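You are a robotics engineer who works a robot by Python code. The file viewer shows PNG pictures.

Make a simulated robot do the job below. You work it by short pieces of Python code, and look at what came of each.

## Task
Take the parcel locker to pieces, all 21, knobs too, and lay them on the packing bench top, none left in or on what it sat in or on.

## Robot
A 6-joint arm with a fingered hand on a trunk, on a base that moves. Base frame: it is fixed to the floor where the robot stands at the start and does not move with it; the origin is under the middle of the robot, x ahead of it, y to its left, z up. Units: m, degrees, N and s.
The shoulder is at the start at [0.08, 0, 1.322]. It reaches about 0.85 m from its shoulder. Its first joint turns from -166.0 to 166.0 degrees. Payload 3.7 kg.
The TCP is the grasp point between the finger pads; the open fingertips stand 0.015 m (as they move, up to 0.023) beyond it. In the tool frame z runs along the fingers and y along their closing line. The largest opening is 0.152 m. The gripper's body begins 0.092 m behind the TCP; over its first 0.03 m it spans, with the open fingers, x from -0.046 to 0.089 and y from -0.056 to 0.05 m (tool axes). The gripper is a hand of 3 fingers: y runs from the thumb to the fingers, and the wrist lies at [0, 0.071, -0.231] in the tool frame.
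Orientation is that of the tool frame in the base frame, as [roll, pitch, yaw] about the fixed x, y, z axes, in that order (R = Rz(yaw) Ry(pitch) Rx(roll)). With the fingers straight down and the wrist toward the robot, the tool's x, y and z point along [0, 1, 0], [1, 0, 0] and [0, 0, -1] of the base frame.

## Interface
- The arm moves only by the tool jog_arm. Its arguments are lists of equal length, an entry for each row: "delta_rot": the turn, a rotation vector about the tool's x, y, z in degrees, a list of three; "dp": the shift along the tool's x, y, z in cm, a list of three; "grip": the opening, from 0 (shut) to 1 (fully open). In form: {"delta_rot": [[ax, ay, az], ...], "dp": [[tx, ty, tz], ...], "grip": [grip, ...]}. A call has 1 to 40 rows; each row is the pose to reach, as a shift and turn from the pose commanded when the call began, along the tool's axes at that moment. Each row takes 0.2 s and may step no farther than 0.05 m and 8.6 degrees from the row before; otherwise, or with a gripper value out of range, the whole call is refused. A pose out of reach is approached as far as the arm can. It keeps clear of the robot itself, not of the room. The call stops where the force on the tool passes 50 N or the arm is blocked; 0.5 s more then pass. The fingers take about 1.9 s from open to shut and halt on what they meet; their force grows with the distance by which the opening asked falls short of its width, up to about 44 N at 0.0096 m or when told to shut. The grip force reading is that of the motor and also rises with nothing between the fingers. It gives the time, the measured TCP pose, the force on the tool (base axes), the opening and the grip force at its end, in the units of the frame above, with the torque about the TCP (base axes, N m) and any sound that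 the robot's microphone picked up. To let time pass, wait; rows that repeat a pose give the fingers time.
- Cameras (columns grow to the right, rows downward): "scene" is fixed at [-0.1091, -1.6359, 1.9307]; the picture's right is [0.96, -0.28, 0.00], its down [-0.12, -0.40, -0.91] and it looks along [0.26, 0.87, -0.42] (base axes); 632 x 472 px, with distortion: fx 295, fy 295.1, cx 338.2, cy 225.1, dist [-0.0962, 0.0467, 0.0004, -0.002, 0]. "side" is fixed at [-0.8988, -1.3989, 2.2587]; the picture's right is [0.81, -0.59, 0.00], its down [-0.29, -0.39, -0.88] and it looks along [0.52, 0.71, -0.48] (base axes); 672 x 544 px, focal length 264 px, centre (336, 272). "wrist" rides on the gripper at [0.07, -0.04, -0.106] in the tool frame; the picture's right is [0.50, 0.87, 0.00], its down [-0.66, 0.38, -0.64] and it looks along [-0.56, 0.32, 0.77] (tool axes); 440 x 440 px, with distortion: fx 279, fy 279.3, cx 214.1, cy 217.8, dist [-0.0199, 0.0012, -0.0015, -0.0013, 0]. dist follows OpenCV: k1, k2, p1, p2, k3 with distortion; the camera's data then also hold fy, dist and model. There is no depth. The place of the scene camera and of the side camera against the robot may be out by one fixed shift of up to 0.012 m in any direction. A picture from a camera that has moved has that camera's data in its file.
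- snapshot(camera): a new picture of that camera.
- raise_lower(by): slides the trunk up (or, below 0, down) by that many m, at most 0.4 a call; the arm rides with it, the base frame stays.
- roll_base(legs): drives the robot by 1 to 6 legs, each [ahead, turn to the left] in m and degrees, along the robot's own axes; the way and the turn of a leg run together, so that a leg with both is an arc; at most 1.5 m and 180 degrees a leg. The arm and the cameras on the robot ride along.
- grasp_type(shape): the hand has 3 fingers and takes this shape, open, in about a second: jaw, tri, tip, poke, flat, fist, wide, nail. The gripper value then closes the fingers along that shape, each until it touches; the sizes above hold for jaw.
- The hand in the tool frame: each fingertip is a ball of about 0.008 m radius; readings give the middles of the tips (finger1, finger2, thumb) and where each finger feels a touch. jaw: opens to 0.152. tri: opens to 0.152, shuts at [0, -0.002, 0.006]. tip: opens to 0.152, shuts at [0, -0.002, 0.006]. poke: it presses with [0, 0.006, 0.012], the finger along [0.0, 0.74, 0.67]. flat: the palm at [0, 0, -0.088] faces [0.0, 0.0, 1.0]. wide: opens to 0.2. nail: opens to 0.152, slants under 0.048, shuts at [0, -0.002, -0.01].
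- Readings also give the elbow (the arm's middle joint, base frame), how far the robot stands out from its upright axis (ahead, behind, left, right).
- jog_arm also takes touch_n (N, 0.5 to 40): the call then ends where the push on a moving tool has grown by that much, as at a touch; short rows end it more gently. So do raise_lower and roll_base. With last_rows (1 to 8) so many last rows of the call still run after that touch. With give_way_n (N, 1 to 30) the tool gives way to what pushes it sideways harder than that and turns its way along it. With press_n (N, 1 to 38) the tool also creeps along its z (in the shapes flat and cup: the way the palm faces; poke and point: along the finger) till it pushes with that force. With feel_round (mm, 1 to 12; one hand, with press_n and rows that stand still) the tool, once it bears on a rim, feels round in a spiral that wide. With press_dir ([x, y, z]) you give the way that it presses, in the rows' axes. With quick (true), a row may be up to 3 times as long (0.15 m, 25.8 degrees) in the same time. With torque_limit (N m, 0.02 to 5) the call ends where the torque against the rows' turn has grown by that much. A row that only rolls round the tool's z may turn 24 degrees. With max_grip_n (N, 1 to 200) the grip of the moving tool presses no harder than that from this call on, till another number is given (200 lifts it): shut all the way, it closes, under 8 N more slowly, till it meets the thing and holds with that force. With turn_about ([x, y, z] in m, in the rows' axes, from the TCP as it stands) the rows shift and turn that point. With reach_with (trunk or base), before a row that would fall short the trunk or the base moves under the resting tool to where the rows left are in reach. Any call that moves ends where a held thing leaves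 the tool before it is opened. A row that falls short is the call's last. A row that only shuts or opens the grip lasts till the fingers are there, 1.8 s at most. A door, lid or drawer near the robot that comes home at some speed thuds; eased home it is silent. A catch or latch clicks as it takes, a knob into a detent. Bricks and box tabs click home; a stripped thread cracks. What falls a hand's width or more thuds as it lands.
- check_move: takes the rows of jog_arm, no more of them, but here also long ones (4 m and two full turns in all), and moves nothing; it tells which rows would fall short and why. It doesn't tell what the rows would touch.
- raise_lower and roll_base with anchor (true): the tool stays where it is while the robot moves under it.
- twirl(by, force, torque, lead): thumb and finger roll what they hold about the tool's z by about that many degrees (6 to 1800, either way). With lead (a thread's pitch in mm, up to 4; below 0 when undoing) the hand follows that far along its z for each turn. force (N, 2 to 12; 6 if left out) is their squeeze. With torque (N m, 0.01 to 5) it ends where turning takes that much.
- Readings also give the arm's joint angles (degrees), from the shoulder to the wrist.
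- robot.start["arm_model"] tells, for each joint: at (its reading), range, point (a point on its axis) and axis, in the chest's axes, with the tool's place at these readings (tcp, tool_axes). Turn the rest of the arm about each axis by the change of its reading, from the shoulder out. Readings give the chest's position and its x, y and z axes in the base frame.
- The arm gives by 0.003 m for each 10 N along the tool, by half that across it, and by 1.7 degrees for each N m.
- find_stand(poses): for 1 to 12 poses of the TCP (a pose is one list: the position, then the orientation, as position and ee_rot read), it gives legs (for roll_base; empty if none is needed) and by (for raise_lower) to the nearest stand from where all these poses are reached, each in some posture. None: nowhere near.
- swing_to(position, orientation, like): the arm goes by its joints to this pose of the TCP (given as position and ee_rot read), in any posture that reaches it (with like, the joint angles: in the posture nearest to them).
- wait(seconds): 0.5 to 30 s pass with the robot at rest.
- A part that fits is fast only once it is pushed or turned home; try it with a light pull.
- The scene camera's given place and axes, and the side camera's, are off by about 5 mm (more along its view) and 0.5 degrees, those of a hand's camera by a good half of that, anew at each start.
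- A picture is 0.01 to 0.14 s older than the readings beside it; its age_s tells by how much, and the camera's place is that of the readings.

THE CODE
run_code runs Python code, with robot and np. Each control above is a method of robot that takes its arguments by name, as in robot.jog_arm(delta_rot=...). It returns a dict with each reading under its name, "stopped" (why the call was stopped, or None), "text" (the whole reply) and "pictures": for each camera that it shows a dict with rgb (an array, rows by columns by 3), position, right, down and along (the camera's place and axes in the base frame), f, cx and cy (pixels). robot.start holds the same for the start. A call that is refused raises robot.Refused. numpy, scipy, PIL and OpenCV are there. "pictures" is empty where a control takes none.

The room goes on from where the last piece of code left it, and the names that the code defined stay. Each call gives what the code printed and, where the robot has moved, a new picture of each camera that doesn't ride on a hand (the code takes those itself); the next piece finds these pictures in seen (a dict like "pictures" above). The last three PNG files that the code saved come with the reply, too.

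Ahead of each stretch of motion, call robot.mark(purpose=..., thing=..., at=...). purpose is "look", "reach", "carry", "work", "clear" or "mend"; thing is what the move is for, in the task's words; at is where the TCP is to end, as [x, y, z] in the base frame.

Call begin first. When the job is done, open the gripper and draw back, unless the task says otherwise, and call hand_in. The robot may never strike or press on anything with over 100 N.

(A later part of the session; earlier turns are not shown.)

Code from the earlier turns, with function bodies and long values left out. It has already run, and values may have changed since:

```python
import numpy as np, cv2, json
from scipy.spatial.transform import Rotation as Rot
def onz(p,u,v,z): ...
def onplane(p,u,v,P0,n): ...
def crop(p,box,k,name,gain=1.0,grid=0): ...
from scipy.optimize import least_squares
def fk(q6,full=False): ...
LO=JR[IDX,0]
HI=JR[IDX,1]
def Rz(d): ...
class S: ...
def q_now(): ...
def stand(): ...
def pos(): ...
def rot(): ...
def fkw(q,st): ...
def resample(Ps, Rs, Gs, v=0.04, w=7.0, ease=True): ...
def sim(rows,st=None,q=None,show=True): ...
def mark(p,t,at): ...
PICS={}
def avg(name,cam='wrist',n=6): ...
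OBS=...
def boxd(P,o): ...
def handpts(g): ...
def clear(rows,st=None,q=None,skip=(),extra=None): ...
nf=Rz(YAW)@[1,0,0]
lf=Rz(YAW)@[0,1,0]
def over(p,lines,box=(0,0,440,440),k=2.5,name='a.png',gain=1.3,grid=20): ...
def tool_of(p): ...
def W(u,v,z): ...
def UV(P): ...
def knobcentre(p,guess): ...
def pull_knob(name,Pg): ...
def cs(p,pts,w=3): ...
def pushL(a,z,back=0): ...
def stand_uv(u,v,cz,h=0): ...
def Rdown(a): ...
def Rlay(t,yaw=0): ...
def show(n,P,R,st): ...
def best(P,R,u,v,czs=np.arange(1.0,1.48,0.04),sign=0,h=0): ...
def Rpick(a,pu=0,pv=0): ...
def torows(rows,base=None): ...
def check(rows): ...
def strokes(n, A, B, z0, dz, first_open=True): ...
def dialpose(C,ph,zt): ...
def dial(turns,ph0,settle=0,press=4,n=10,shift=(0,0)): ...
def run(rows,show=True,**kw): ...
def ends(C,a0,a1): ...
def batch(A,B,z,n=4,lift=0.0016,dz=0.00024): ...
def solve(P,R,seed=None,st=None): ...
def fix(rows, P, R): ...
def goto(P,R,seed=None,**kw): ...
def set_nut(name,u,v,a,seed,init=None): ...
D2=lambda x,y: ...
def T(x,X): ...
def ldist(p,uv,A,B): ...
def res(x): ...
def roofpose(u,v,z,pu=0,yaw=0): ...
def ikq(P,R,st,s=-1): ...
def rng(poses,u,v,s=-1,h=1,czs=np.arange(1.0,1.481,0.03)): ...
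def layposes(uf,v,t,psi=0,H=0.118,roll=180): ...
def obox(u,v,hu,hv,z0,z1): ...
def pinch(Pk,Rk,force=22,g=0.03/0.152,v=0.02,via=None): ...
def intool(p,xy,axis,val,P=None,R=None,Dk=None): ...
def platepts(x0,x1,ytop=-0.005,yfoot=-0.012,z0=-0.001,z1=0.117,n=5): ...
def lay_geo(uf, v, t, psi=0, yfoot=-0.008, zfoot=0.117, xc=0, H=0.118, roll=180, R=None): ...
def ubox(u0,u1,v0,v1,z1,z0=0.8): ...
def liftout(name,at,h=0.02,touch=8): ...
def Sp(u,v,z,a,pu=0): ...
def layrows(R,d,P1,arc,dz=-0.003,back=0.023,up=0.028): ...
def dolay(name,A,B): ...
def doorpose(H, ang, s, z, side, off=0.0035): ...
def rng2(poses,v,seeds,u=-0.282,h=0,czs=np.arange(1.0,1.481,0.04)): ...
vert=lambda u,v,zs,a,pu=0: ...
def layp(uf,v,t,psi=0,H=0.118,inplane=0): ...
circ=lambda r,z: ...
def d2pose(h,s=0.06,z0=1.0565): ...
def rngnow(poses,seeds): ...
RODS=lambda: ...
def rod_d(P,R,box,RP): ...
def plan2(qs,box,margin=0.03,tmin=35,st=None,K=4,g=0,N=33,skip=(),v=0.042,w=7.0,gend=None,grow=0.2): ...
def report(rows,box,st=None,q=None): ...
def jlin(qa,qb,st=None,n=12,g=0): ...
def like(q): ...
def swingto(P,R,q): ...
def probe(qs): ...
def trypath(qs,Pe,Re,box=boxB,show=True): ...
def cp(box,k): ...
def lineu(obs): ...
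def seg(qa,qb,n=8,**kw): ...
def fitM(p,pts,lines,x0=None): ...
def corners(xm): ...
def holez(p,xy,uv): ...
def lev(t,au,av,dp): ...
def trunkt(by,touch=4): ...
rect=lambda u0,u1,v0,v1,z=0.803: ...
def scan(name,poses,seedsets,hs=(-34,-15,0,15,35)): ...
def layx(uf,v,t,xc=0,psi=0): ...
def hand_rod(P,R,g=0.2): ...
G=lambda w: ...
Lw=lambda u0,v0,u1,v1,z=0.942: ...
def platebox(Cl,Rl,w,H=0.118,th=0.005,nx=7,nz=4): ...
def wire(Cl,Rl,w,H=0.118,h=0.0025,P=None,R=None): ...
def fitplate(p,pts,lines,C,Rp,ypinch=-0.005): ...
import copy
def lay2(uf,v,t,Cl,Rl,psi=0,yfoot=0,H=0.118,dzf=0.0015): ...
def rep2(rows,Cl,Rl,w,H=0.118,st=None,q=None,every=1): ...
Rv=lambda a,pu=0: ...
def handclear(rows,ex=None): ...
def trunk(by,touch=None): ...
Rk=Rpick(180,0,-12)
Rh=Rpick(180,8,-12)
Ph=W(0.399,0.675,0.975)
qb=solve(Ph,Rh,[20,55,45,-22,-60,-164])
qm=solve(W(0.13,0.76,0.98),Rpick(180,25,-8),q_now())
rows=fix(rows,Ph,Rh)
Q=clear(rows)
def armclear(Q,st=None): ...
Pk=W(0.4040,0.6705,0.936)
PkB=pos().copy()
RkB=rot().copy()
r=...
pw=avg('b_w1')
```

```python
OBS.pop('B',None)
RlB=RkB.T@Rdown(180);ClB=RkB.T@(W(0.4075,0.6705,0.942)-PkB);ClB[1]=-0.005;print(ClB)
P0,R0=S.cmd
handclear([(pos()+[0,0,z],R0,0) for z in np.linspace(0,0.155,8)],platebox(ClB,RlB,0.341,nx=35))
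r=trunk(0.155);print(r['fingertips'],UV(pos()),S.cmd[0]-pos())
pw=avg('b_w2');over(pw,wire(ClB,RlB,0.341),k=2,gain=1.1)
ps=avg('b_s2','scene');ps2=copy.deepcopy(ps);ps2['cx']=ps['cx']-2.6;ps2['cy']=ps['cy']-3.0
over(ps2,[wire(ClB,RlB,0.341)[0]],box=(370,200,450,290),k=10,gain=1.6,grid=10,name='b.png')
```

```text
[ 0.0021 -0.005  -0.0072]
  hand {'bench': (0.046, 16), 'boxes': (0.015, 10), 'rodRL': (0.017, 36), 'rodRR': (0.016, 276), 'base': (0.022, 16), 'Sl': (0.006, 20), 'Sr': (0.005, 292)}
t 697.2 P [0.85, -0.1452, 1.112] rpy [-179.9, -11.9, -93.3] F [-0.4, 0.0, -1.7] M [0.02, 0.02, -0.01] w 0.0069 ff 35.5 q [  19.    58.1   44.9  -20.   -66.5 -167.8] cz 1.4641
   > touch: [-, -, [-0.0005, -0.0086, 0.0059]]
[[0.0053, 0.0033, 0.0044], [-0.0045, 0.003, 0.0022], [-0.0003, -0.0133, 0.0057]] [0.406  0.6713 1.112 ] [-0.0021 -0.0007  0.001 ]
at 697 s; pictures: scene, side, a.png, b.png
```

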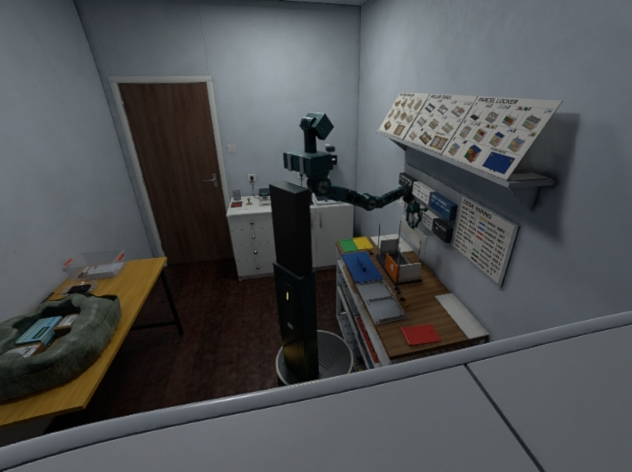

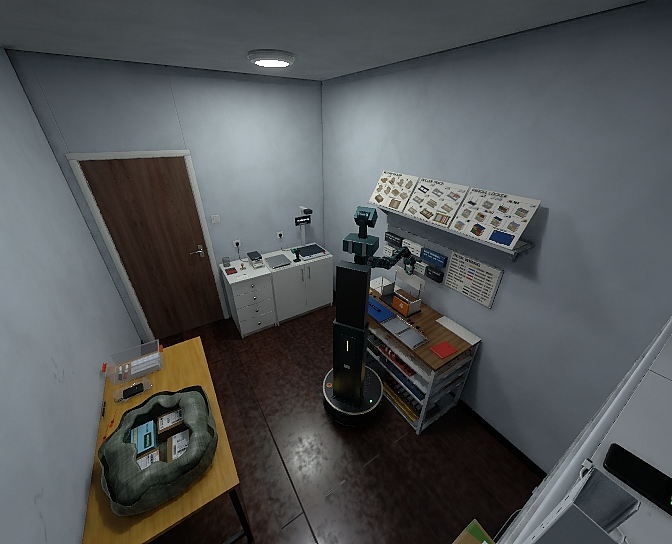

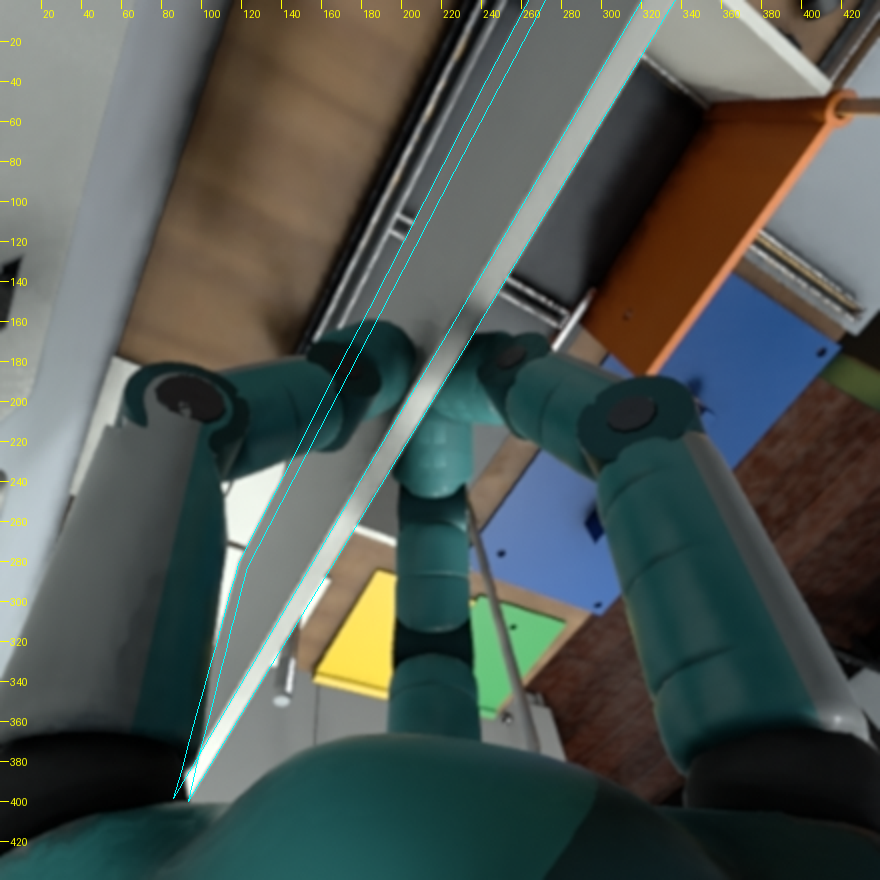

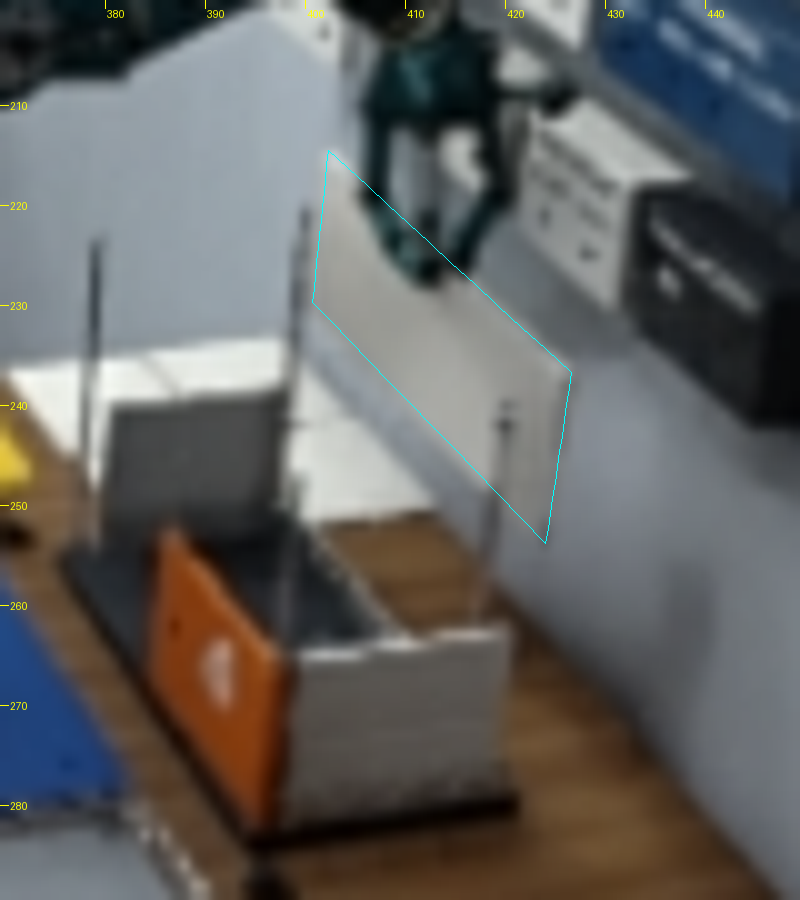

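```python
from scipy.interpolate import BSpline
def plan3(qs,Cl=None,Rl=None,w=0.144,Hh=0.118,margin=0.03,tmin=38,n=6,N=41,g=0,gend=None,st=None,v=0.036,wr=6.5,grow=0.12,flip=True,nfev=40,jmar=6,wq=0.5):
    st=st or stand();qs=np.array(qs,float);qa,qb=qs[0],qs[-1];RP=RODS()
    H=handpts(g)
    if Cl is not None:
        ex=platebox(Cl,Rl,w,Hh,nx=9,nz=2);H=np.vstack([H,np.c_[ex,np.zeros(len(ex))]])
        lo=np.array([-w/2,-0.004,0]);hi=np.array([w/2,0.004,Hh])
    obs=list(OBS.values());Rb=Rz(st[2]);o=np.array([st[0],st[1],st[3]])
    def dist(q):
        p,R,pts,_=fk(q,True);P=Rb@p+o;R=Rb@R;pts=pts@Rb.T+o
        X=np.vstack([P+H[:,:3]@R.T,np.linspace(pts[2],pts[4],6)]);rad=np.r_[H[:,3],[0.05]*6]
        dd=[(boxd(X,ob)-rad).min() for ob in obs]
        dd.append(rod_d(P+R@Cl,R@Rl,(lo,hi),RP) if Cl is not None else 1)
        return P,R,np.array(dd)
    m=n+2;kn=np.r_[[0]*3,np.linspace(0,1,m-2),[1]*3];Bm=lambda T:BSpline.design_matrix(np.clip(T,0,1-1e-9),kn,3).toarray()
    T=np.linspace(0,1,N);Bt=Bm(T)
    c=np.r_[0,np.cumsum(np.abs(np.diff(qs,axis=0)).max(1))];Q0=np.array([np.interp(T,c/c[-1],qs[:,k]) for k in range(6)]).T
    x0=np.linalg.lstsq(Bt[:,1:-1],Q0-np.outer(Bt[:,0],qa)-np.outer(Bt[:,-1],qb),rcond=None)[0].ravel()
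    cur=lambda x,B:B@np.vstack([qa,x.reshape(n,6),qb])
    da,db=dist(qa)[2],dist(qb)[2];need=np.minimum(margin,np.minimum(da[None]+T[:,None]*grow,db[None]+(1-T[:,None])*grow))
    ja=np.minimum(qa-LO,HI-qa);jb=np.minimum(qb-LO,HI-qb);jm=np.minimum(jmar,np.minimum(ja[None]+T[:,None]*20,jb[None]+(1-T[:,None])*20))
    def res(x):
        Q=cur(x,Bt);B=[dist(q) for q in Q];Ps=np.array([b_[0] for b_ in B]);Rs=np.array([b_[1] for b_ in B])
        t=np.degrees(np.arcsin(np.clip(-Rs[:,2,2],-1,1)));dR=np.linalg.norm(np.diff(Rs,axis=0),axis=(1,2));dQ=np.diff(Q,axis=0)
        ws=np.exp(-((Q[1:,4]+Q[:-1,4])/2/13)**2)
        return np.r_[np.diff(Ps,axis=0).ravel()*5,np.diff(Ps,2,axis=0).ravel()*15,dR*0.5,np.radians(dQ).ravel()*wq,25*np.maximum(need-np.array([b_[2] for b_ in B]),0).ravel(),0.1*np.maximum(jm-np.minimum(Q-LO,HI-Q),0).ravel(),0.02*np.maximum(tmin-t,0),0.03*np.maximum(28-Q[:,2],0),0.15*ws*dQ[:,3],0.15*ws*dQ[:,5]]
    r=least_squares(res,x0,x_scale=15,max_nfev=nfev)
    QQ=cur(r.x,Bm(np.linspace(0,1,120)));Dn=[fkw(q,st) for q in QQ];print('cost %.3f'%r.cost)
    return resample([d_[0] for d_ in Dn],[d_[1] for d_ in Dn],np.linspace(S.grip,S.grip if gend is None else gend,120),v,wr),QQ
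OBS['Bup']=ubox(.424,.542,-.007,.333,0.805)
R,d,P1,arc=lay2(0.400,0.166,54,ClB,RlB,yfoot=-0.004)
DZ=0.16
Ppre=P1-d*0.03+[0,0,0.02+DZ]
qe=solve(Ppre,R,[85,30,60,-108,43,-89]);print(UV(Ppre),qe.round())
import time;t0=time.time()
rows,QQ=plan3([q_now(),[35,40,70,-45,-40,-145],[58,25,80,-75,-10,-110],[66,25,78,-75,10,-110],qe],ClB,RlB,0.341,margin=0.03,tmin=38,n=7,nfev=25)
print(time.time()-t0)
rows=fix(rows,Ppre,R)
Q=rep2(rows,ClB,RlB,0.341);armclear(Q);print(robot.check_move(**torows(rows))['text'])
```

```text
[0.3009 0.1666 1.0688] [  81.   35.   63. -119.   44.  -73.]
cost 0.212
91.68717050552368
rows 19 maxerr 0.0002 maxstep [ 5.  4.  9. 16. 11. 17.] margin [83. 69. 41. 45. 11.  4.] end [  81.   35.   63. -119.   44.  -73.]
  clearance {'wall': (0.031, 20), 'boxes': (0.013, 15), 'rodRL': (0.025, 39), 'rodRR': (0.018, 359), 'rodFR': (0.043, 12), 'Sl': (0.063, 28), 'Sr': (0.057, 23)}
[0.409 0.657 1.114] t77 a178 [  20   55   51  -22  -67 -168] plate 0.018 rodRR
[0.416 0.632 1.118] t73 a175 [  21   51   59  -25  -65 -167] plate 0.025 rodRR
[0.421 0.605 1.122] t69 a171 [  23   46   66  -27  -62 -167] plate 0.032 rodRR
[0.423 0.575 1.126] t64 a168 [  25   42   72  -29  -58 -166] plate 0.022 boxes
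[0.422 0.543 1.128] t59 a165 [  28   38   77  -32  -53 -164] plate 0.015 boxes
[0.417 0.509 1.125] t54 a162 [  30   33   81  -34  -47 -163] plate 0.013 boxes
[0.411 0.476 1.119] t49 a160 [  34   29   83  -36  -40 -160] plate 0.018 boxes
[0.407 0.444 1.107] t45 a159 [  37   26   82  -38  -32 -159] plate 0.029 boxes
[0.405 0.415 1.09 ] t42 a159 [  41   25   79  -40  -23 -157] plate 0.031 wall
[0.404 0.387 1.07 ] t40 a161 [  46   24   74  -40  -12 -156] plate 0.033 rodRR
[0.405 0.362 1.047] t39 a163 [  50   25   66  -38   -2 -158] plate 0.032 rodRR
[0.404 0.334 1.026] t38 a165 [  54   27   57  -41    9 -154] plate 0.031 rodRR
[0.4   0.303 1.013] t37 a166 [  60   30   48  -43   19 -153] plate 0.049 wall
[0.388 0.272 1.01 ] t37 a168 [  65   32   43  -51   26 -144] plate 0.065 wall
[0.369 0.244 1.017] t39 a170 [  70   33   45  -66   29 -128] plate 0.089 wall
[0.35  0.219 1.03 ] t41 a171 [  74   32   51  -82   32 -111] plate 0.113 wall
[0.331 0.196 1.046] t45 a173 [ 78  33  56 -98  36 -94] plate 0.136 wall
[0.309 0.175 1.062] t50 a173 [  81   34   61 -113   42  -78] plate 0.155 boxes
[0.301 0.167 1.069] t52 a173 [  81   35   63 -119   44  -73] plate 0.158 boxes
  arm {'rodFR': (0.039, 17)}
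every row is in reach
fingertips at the last pose, as now bent (base frame): [[0.717, -0.648, 1.063], [0.718, -0.638, 1.062], [0.732, -0.644, 1.07]]
at 697 s; pictures: scene, side
```

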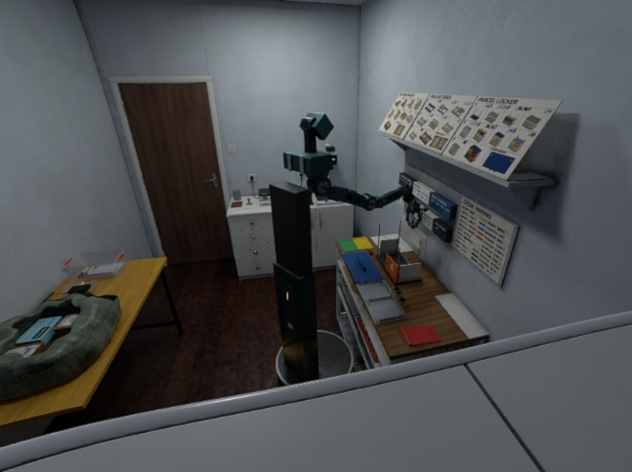

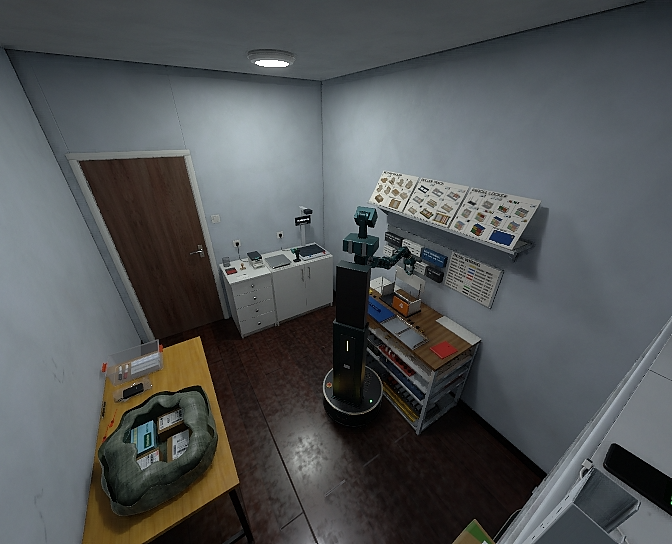

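```python
crop(PICS['sm_w0'],(80,210,400,400),3,'a.png',1.2,grid=20)
crop(PICS['sm_w3'],(80,320,260,420),5,'b.png',1.2,grid=20)
def ray2(p,xy):
    X=onz(p,*D2(*xy),p['position'][2]-0.1);dvec=X-p['position'];return UV(p['position']),np.array([dvec@nf,dvec@lf,dvec[2]])
A_=[];b_=[]
for n_,xy in (('sm_w0',(185,472)),('sm_w0',(398,541)),('sm_w0',(582,604)),('sm_w3',(212,692)),('sm_w3',(336,722))):
    p=PICS[n_];X=onplane(p,*D2(*xy),W(0.483,0,0),nf);c=UV(p['position']);x=UV(X);print(n_,c.round(3),x.round(3))
    dd=(x-c)[[0,2]];nn=np.array([-dd[1],dd[0]])/np.linalg.norm(dd);A_.append(nn);b_.append(nn@c[[0,2]])
print(np.linalg.lstsq(np.array(A_),np.array(b_),rcond=None)[0])
```

```text
sm_w0 [0.244 0.618 1.198] [0.483 0.606 1.113]
sm_w0 [0.244 0.618 1.198] [0.483 0.705 1.111]
sm_w0 [0.244 0.618 1.198] [0.483 0.816 1.111]
sm_w3 [0.278 0.634 1.182] [0.483 0.664 1.113]
sm_w3 [0.278 0.634 1.182] [0.483 0.71  1.113]
[0.4165 1.1357]
at 697 s; pictures: a.png, b.png
```

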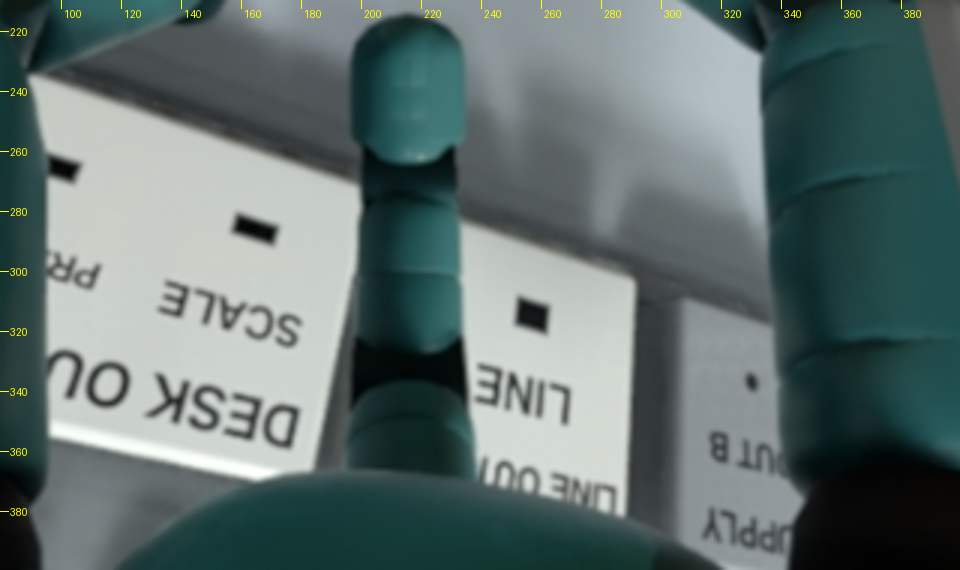

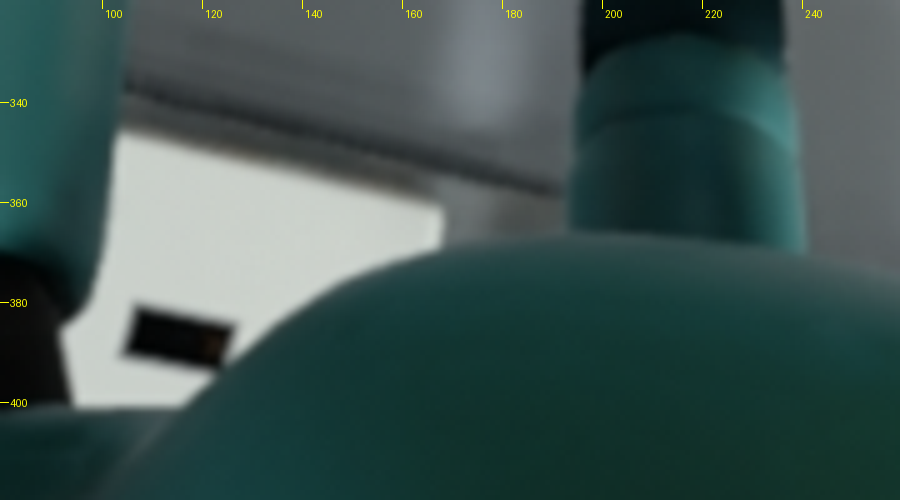

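```python
crop(PICS['b_w2'],(0,0,140,320),3,'a.png',1.3,grid=20)
```

```text
at 697 s; pictures: a.png
```

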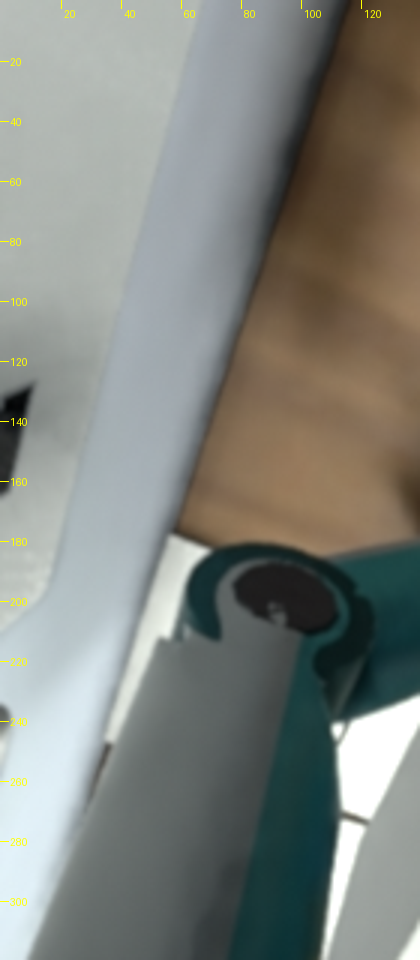

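```python
A_=[];b_=[]
for n_,xy in (('sm_w0',(185,472)),('sm_w0',(398,541)),('sm_w3',(212,692)),('sm_w3',(336,722)),('b_w2',(133,0)),('b_w2',(82,200)),('b_w2',(33,395))):
    p=PICS[n_];X=onplane(p,*D2(*xy),W(0.483,0,0),nf);c=UV(p['position']);x=UV(X);print(n_,c.round(3),x.round(3))
    dd=(x-c)[[0,2]];nn=np.array([-dd[1],dd[0]])/np.linalg.norm(dd);A_.append(nn);b_.append(nn@c[[0,2]])
print(np.linalg.lstsq(np.array(A_),np.array(b_),rcond=None)[0])
```

```text
sm_w0 [0.244 0.618 1.198] [0.483 0.606 1.113]
sm_w0 [0.244 0.618 1.198] [0.483 0.705 1.111]
sm_w3 [0.278 0.634 1.182] [0.483 0.664 1.113]
sm_w3 [0.278 0.634 1.182] [0.483 0.71  1.113]
b_w2 [0.446 0.625 1.232] [0.483 0.628 1.124]
b_w2 [0.446 0.625 1.232] [0.483 0.66  1.123]
b_w2 [0.446 0.625 1.232] [0.483 0.702 1.122]
[0.4869 1.1114]
at 697 s; pictures: none, as the robot has not moved
```

```python
mark('carry','lower back wall',arc(1))
r=run(rows)
print(r['fingertips'])
if not r['stopped']:
    r=trunk(-DZ)
pw=avg('b_w3')
over(pw,wire(ClB,RlB,0.341)+[rect(.424,.542,-.007,.333,0.805),rect(.11,.281,.012,.14,0.807)],k=2,gain=1.1)
ps=avg('b_s3','scene');crop(ps,(380,270,500,370),8,'b.png',1.5)
print(S.cmd[0]-pos())
```

```text
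t 701.4 P [0.7179, -0.6422, 1.0691] rpy [-143.5, -9.5, -100.4] F [-0.1, -0.5, -1.7] M [0.0, 0.04, 0.01] w 0.0068 ff 35.7 q [  81.1   35.4   63.4 -119.7   44.   -71.6] cz 1.4627
   > touch: [-, -, [0.0003, -0.009, 0.007]]
   > joints allow a turn about the tool's z of: [40.0, -10.0]
[[0.0053, 0.0033, 0.0044], [-0.0055, 0.0026, 0.0024], [-0.0003, -0.0133, 0.0057]]
t 703.8 P [0.7183, -0.6419, 0.9095] rpy [-143.6, -9.5, -100.2] F [0.4, -0.1, -2.2] M [-0.01, 0.06, -0.04] w 0.0068 ff 35.7 q [  81.    35.4   63.6 -119.9   44.   -71.4] cz 1.3037
   > touch: [-, -, [0.0005, -0.0078, 0.0061]]
[-0.0023 -0.0011 -0.0007]
at 704 s; pictures: scene, side, a.png, b.png
```

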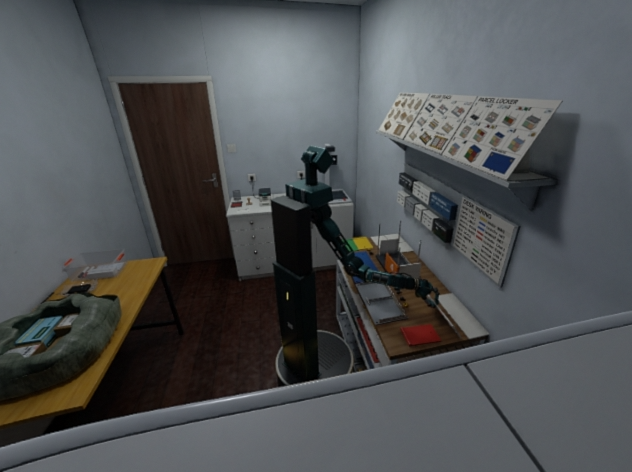

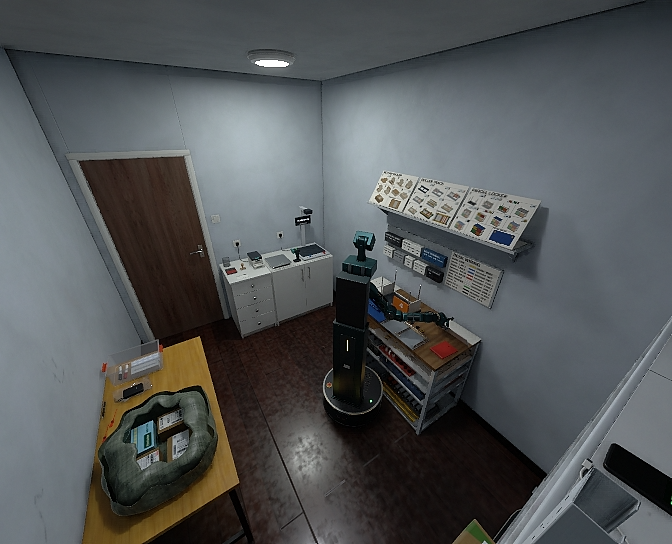

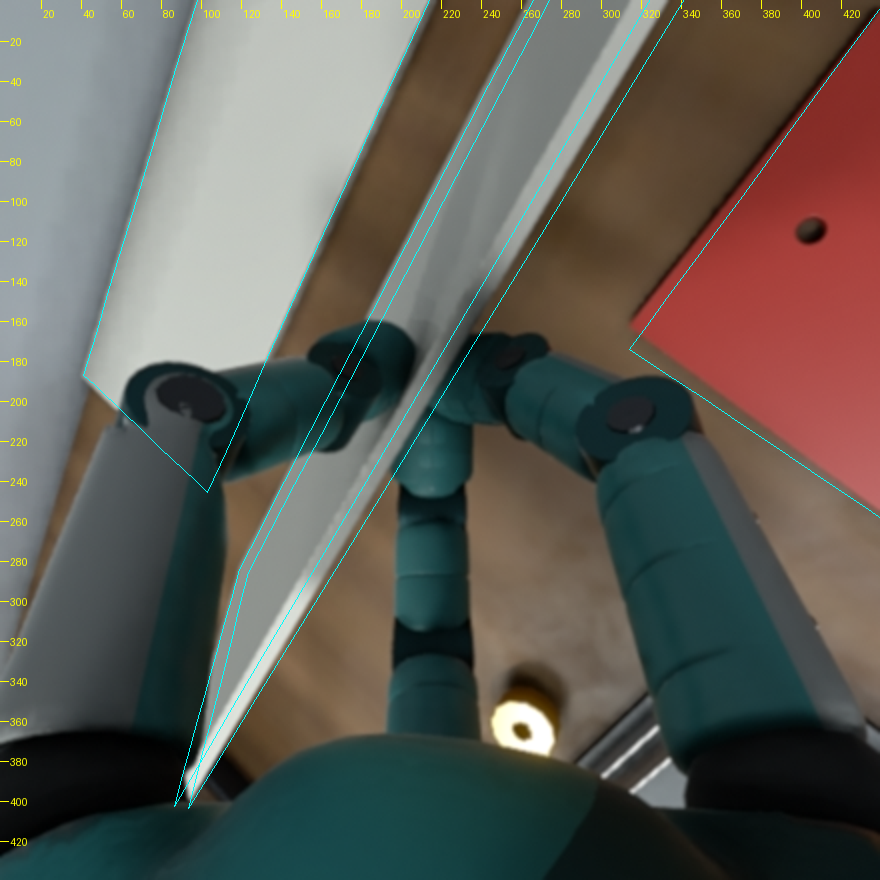

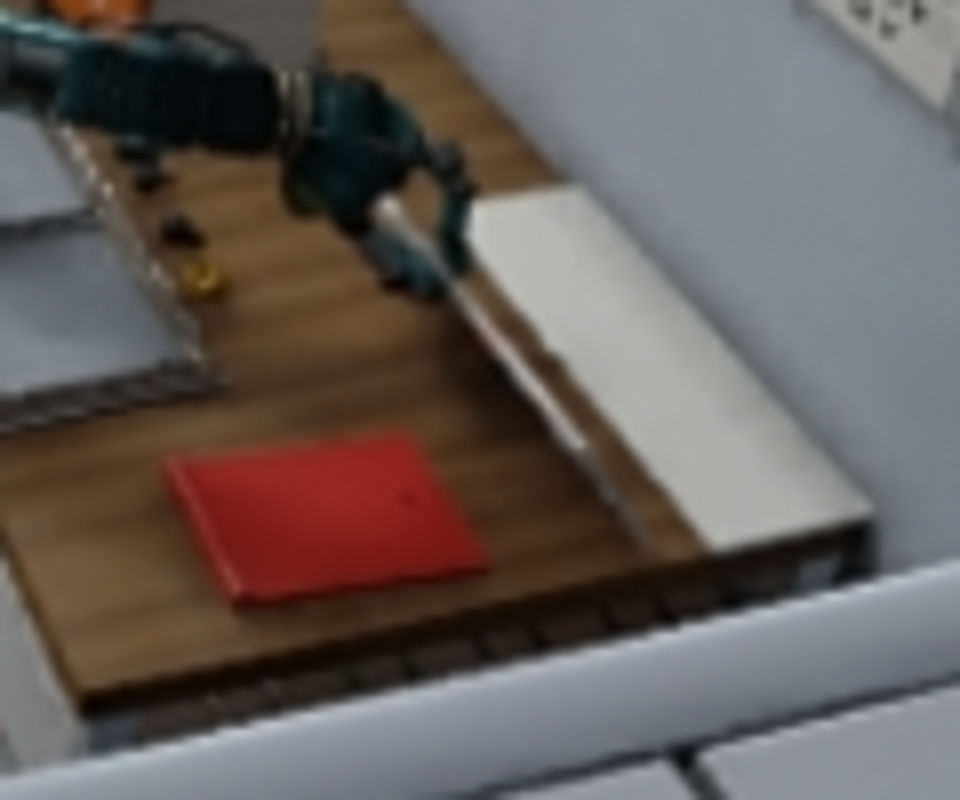

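```python
OBS['door2']=ubox(.135,.284,.012,.137,0.810);OBS['sleeve2']=ubox(.108,.135,.012,.14,0.816)
OBS['knR']=ubox(.195,.245,.335,.47,0.823);OBS['nutR']=ubox(.2,.23,.287,.317,0.815)
S.cmd=(pos(),S.cmd[1])
R,d,P1,arc=lay2(0.404,0.1635,54,ClB,RlB,yfoot=-0.005)
A,B=layrows(R,d,P1,arc,dz=0.0015,back=0.023)
handclear(A+B)
Q,e=sim(A+B);print(Q[:,2].min(),Q[:,4].max())
r=dolay('lower back wall',A,B)
pw=avg('b_w4')
over(pw,[rect(.424,.542,-.007,.333,0.805),rect(.30,.418,-.007,.334,0.805),rect(.11,.281,.012,.14,0.807)],k=2,gain=1.0)
ps=avg('b_s4','scene');crop(ps,(380,270,500,370),8,'b.png',1.5)
```

```text
hand {'bench': (0.002, 3), 'door2': (0.002, 0), 'M': (0.042, 4)}
rows 14 maxerr 0.0002 maxstep [1. 3. 9. 5. 3. 7.] margin [79. 82. 35. 47. 11. 66.] end [  85.   31.   60. -109.   44.  -86.]
36.85493513459732 44.04450282871781
rows 14 maxerr 0.0002 maxstep [1. 3. 9. 5. 3. 7.] margin [79. 82. 35. 47. 11. 66.] end [  85.   31.   60. -109.   44.  -86.]
  clearance {'bench': (0.002, 3), 'door2': (0.002, 0), 'M': (0.042, 4), 'knR': (0.117, 5), 'Bup': (0.101, 6), 'sleeve2': (0.083, 9), 'nutR': (0.076, 4)}
t 707.1 P [0.7113, -0.6459, 0.8233] rpy [-143.4, -9.6, -100.3] F [0.5, 1.1, 0.7] M [0.0, -0.01, -0.02] w 0.0269 ff 0.1 q [  81.8   38.9   37.7  -94.3   37.9 -104.9] cz 1.3038
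   > touch: [-, [-0.0139, 0.0138, 0.016], -]
   > joints allow a turn about the tool's z of: [30.0, -20.0]
t 708.5 P [0.6755, -0.6427, 0.851] rpy [-143.4, -9.6, -100.3] F [0.0, 0.1, -0.5] M [-0.05, -0.02, -0.03] w 0.0267 ff 0.0 q [  85.1   30.4   60.  -109.6   44.   -85.2] cz 1.3037
   > joints allow a turn about the tool's z of: [30.0, -10.0]
at 709 s; pictures: scene, side, a.png, b.png
```

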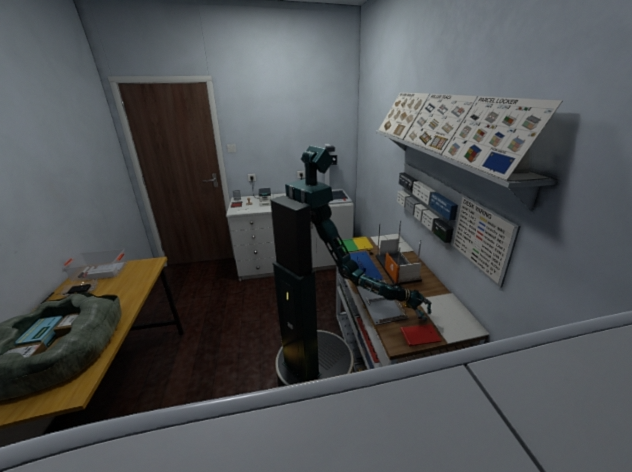

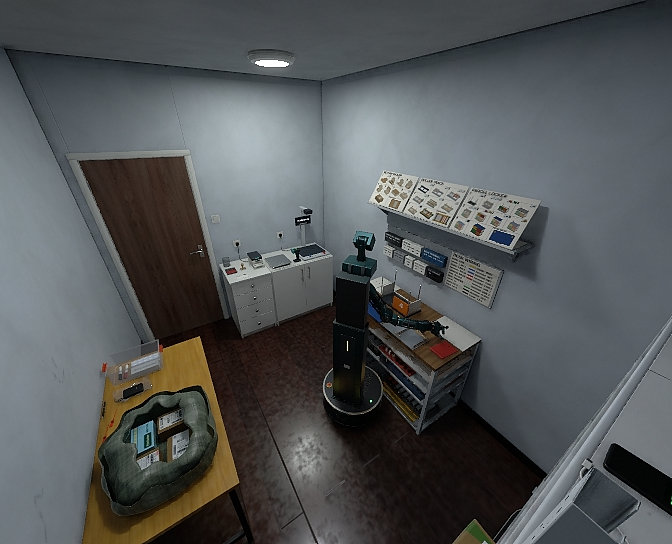

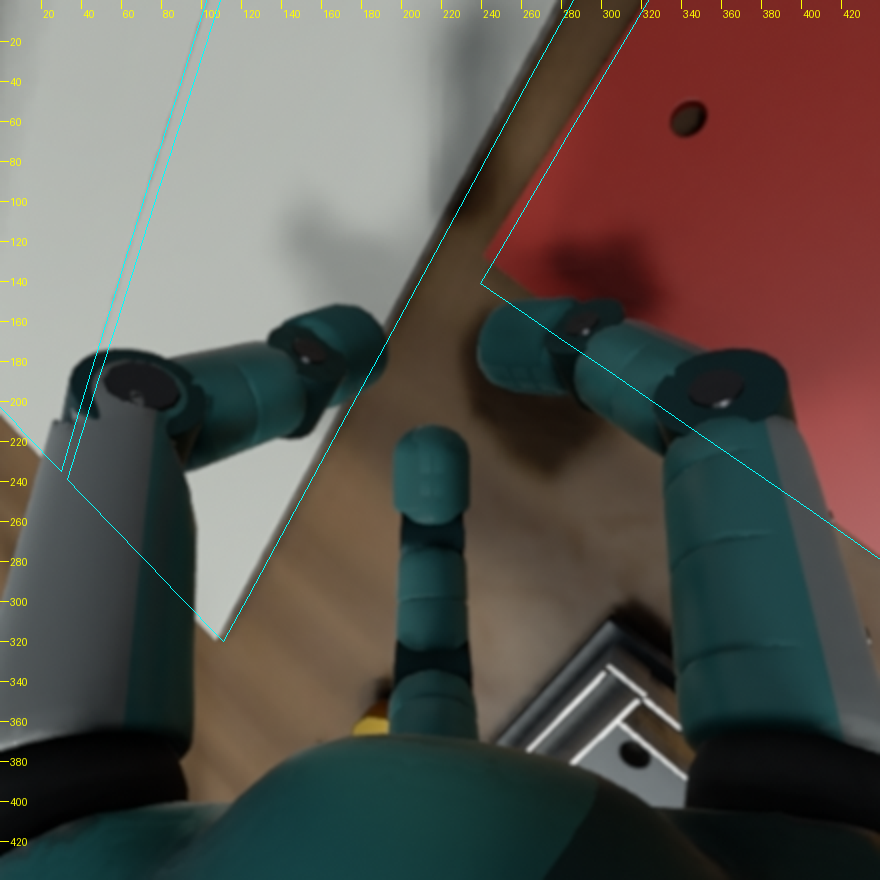

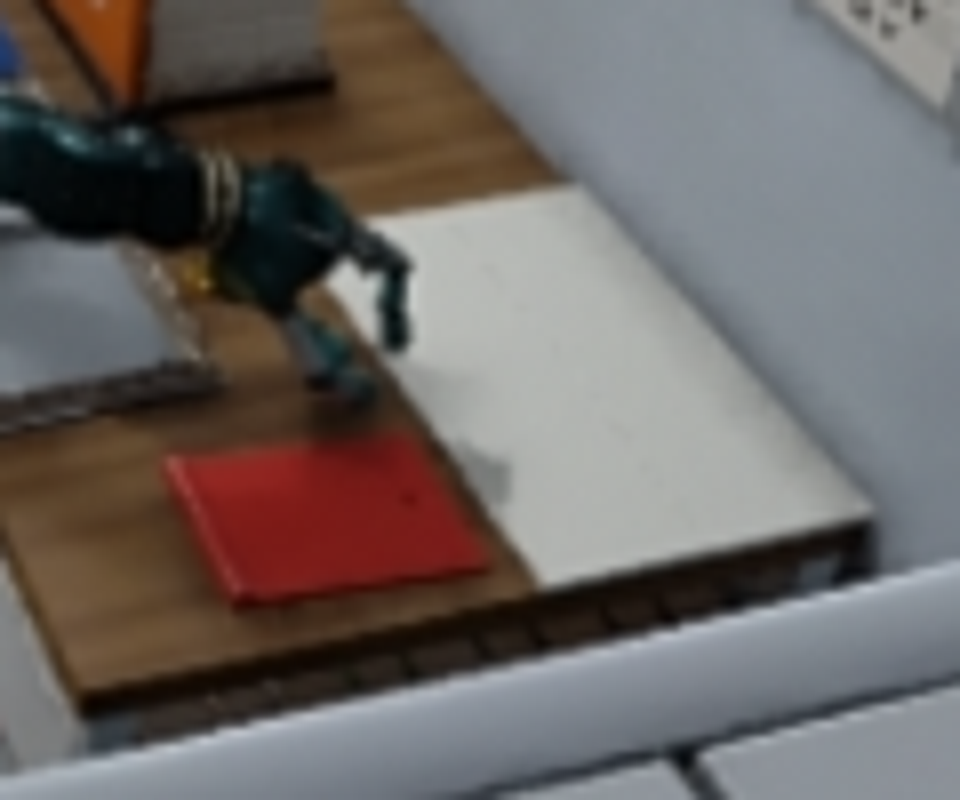

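```python
OBS['Blo']=ubox(.305,.423,-.007,.334,0.805)
Pk=W(0.3175,0.506,0.9365);Rk=Rdown(90)
Ph=W(0.3185,0.503,0.972);Rh=Rpick(90,2)
qb=solve(Ph,Rh,[34,50,55,-40,-108,-92]);print(qb.round(),solve(Pk,Rk,qb).round(),hand_rod(Ph,Rh))
qm=solve(W(0.32,0.41,0.97),Rpick(95,12),qb)
t0=time.time()
rows,QQ=plan3([q_now(),[75,25,70,-85,10,-88],[70,25,72,-85,-10,-88],qm,qb],margin=0.03,tmin=0,n=6,N=33,g=0.2,gend=G(0.03),nfev=20,v=0.04,wr=7)
print(time.time()-t0)
rows=fix(rows,Ph,Rh)
Q=clear(rows);armclear(Q)
for (P,R_,g),q in zip(rows,Q[1:]):print(np.round(UV(P),3),'t%.0f'%np.degrees(np.arcsin(-R_[2,2])),q.round())
print(check(rows))
```

```text
[  34.   49.   69.  -43. -110. -108.] [  34.   49.   63.  -42. -106. -104.] [(np.float64(0.234), 12), (np.float64(0.022), 5), (np.float64(0.253), 12), (np.float64(0.019), 9)]
cost 0.167
53.989020347595215
rows 19 maxerr 0.0002 maxstep [ 6.  5.  6.  9. 13.  5.] margin [79. 75. 57. 60.  5. 52.] end [  34.   49.   69.  -43. -110. -108.]
  clearance {'bench': (0.032, 3), 'boxes': (0.118, 9), 'rodRR': (0.021, 5), 'rodFR': (0.017, 10), 'door2': (0.029, 0), 'Sr': (0.016, 0), 'd4': (0.044, 0), 'M': (0.052, 4), 'knR': (0.089, 5), 'sleeve2': (0.093, 1), 'nutR': (0.072, 4), 'Blo': (0.046, 3)}
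  arm {'rodFR': (0.033, 17), 'd4': (0.074, 17)}
[0.264 0.168 0.855] t49 [  85.   29.   60. -104.   42.  -88.]
[0.268 0.174 0.86 ] t44 [ 84.  26.  62. -95.  37. -92.]
[0.273 0.183 0.866] t40 [ 82.  23.  66. -88.  29. -95.]
[0.28  0.196 0.874] t38 [ 77.  19.  71. -84.  18. -97.]
[0.288 0.209 0.879] t37 [ 71.  18.  74. -83.   5. -98.]
[0.295 0.222 0.886] t37 [ 66.  17.  76. -84.  -7. -96.]
[0.3   0.233 0.896] t37 [ 60.  18.  77. -82. -20. -97.]
[0.302 0.244 0.908] t38 [  56.   19.   79.  -78.  -30. -100.]
[0.302 0.254 0.917] t41 [  54.   20.   82.  -70.  -38. -104.]
[0.305 0.265 0.925] t45 [  54.   22.   85.  -61.  -45. -108.]
[0.31  0.28  0.933] t50 [  53.   23.   88.  -52.  -51. -113.]
[0.315 0.3   0.943] t54 [  52.   26.   90.  -45.  -59. -117.]
[0.319 0.323 0.952] t60 [  51.   30.   90.  -41.  -69. -119.]
[0.32  0.347 0.96 ] t66 [  48.   34.   89.  -40.  -79. -120.]
[0.32  0.375 0.967] t72 [  46.   38.   86.  -40.  -88. -120.]
[0.321 0.408 0.973] t79 [  43.   43.   80.  -41.  -96. -118.]
[0.321 0.447 0.977] t84 [  39.   47.   74.  -42. -103. -115.]
[0.32  0.487 0.975] t87 [  35.   49.   70.  -43. -108. -110.]
[0.318 0.503 0.972] t88 [  34.   49.   69.  -43. -110. -108.]
True
at 709 s; pictures: scene, side
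```

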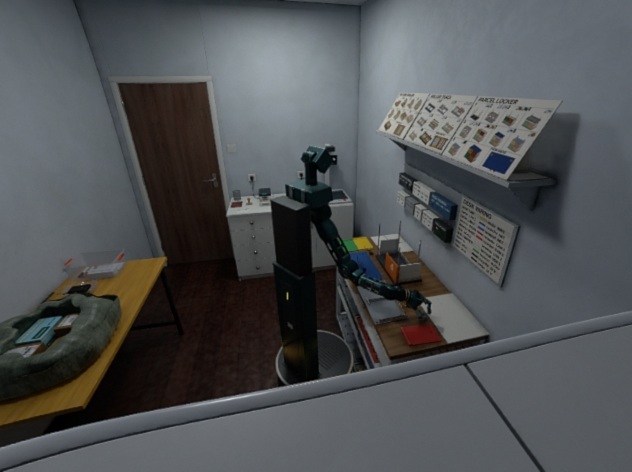

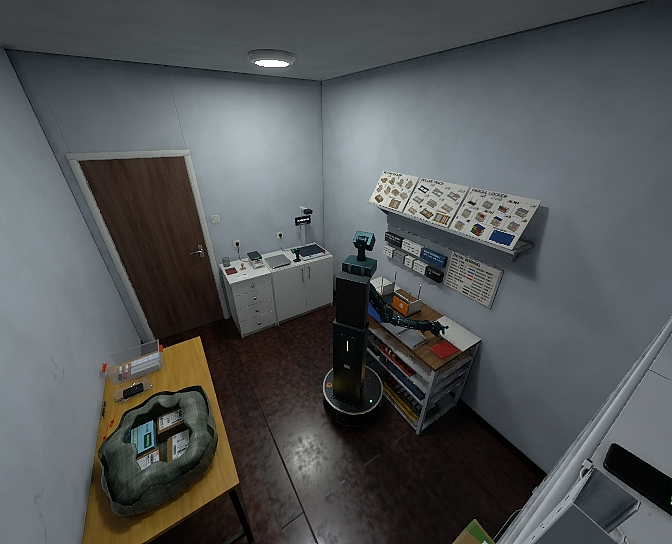

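```python
mark('reach','lower right wall',Pk)
r=run(rows)
pw=avg('sr_w0')
over(pw,[Lw(.259,.503,.403,.503),[W(.388,.523,.83),W(.388,.523,1.089)],[W(.244,.503,.83),W(.244,.503,1.074)]],k=2,gain=1.1)
ps=avg('sr_s0','scene');crop(ps,(370,215,450,295),11,'b.png',1.5)
print(S.cmd[0]-pos(),UV(pos()))
```

```text
t 712.9 P [0.7526, -0.3098, 0.9704] rpy [179.9, 2.1, 176.7] F [0.2, -0.3, 0.1] M [0.04, 0.03, 0.01] w 0.0302 ff 0.0 q [  33.8   49.4   69.1  -43.  -109.7 -108.1] cz 1.3037
   > joints allow a turn about the tool's z of: [10.0, -70.0]
[0.0003 0.0016 0.0016] [0.3183 0.5014 0.9704]
at 713 s; pictures: scene, side, a.png, b.png
```

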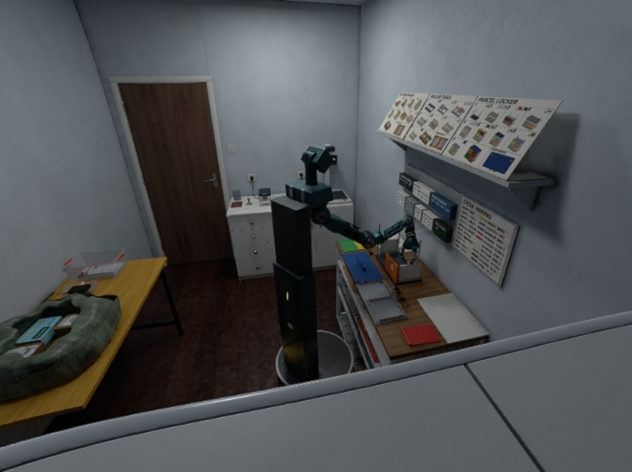

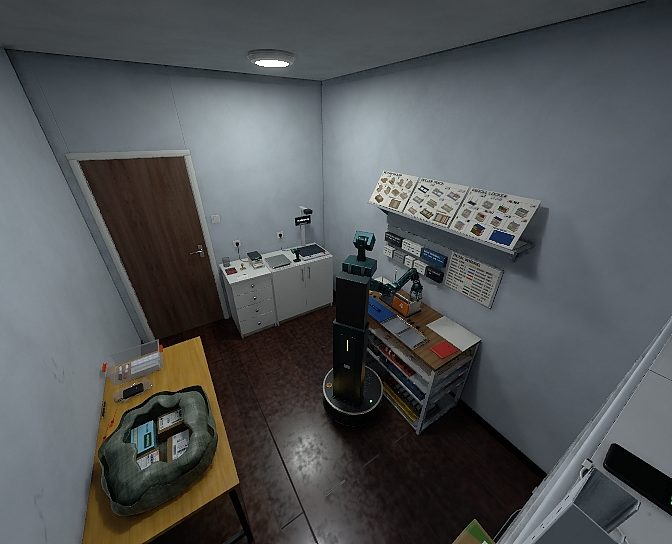

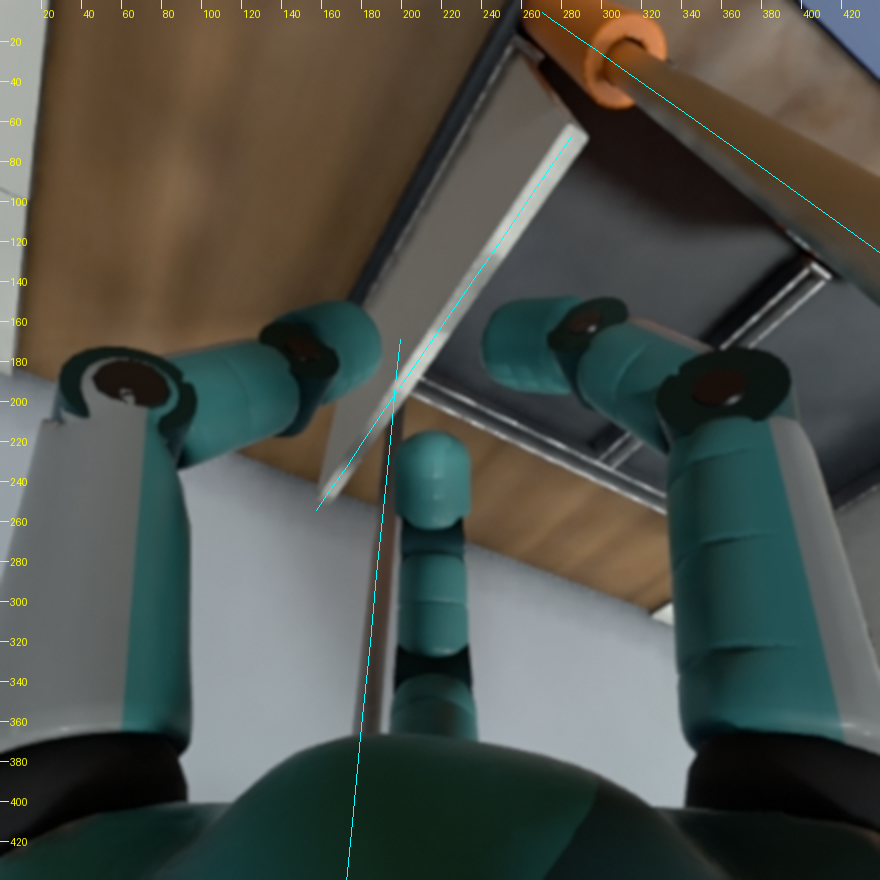

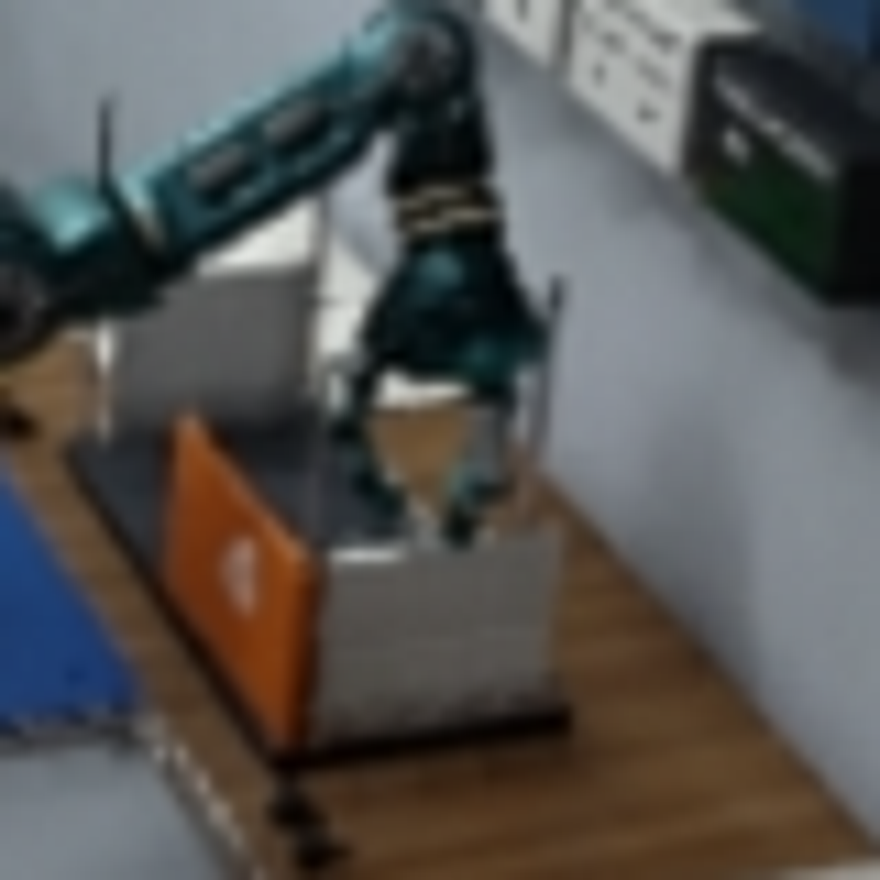

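```python
print([np.round(UV(onz(pw,*D2(*xy),0.942)),4) for xy in [(578,129),(326,499)]])
S.cmd=(pos(),S.cmd[1])
Pk=W(0.3185,0.5065,0.9365)
r=pinch(Pk,Rk,force=26)
PkS=pos().copy();RkS=rot().copy();print(UV(PkS))
if r and not r['stopped'] and r['finger_force']>15:
    r=liftout('lower right wall',W(0.41,0.40,0.823),h=0.024)
pw=avg('sr_w1')
RlS=RkS.T@Rdown(90);ClS=RkS.T@(W(0.330,0.503,0.942)-PkS);ClS[1]=-0.005;print(ClS)
over(pw,wire(ClS,RlS,0.144),k=2,gain=1.1)
```

```text
[array([0.2571, 0.5033, 0.942 ]), array([0.3954, 0.5035, 0.942 ])]
rows 6 maxerr 0.0001 maxstep [0. 0. 3. 1. 2. 2.] margin [130.  75.  60. 121.   6.  65.] end [  33.   49.   62.  -42. -106. -104.]
t 715.6 P [0.7539, -0.3032, 0.937] rpy [179.7, 0.0, 176.9] F [0.1, -0.4, -0.5] M [-0.02, 0.05, -0.01] w 0.0091 ff 25.9 q [  33.3   48.9   62.7  -41.8 -106.4 -104.1] cz 1.3037
   > mean force: [0.38, 0.08, 0.82]
   > touch: [[0.003, 0.0001, 0.0037], -, [0.0001, -0.0088, 0.0067]]
   > joints allow a turn about the tool's z of: [20.0, -70.0]
   tips [[0.0059, 0.0029, 0.0048], [-0.0049, 0.0031, 0.0026], [-0.0004, -0.0141, 0.0054]]
[0.3192 0.508  0.937 ]
t 717.0 P [0.7529, -0.3021, 0.9605] rpy [179.8, 0.1, 176.9] F [-0.7, 0.5, -0.6] M [0.01, -0.02, -0.01] w 0.0092 ff 26.2 q [  33.3   50.2   65.4  -42.7 -109.3 -106.9] cz 1.3037
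   > touch: [[0.003, -0.0003, 0.005], -, [-0.0002, -0.0081, 0.0044]]
   > joints allow a turn about the tool's z of: [10.0, -70.0]
   tips [[0.0047, 0.0036, 0.0054], [-0.0049, 0.0031, 0.0026], [0.0009, -0.0135, 0.0048]]
[-0.0108 -0.005  -0.005 ]
at 717 s; pictures: scene, side, a.png
```

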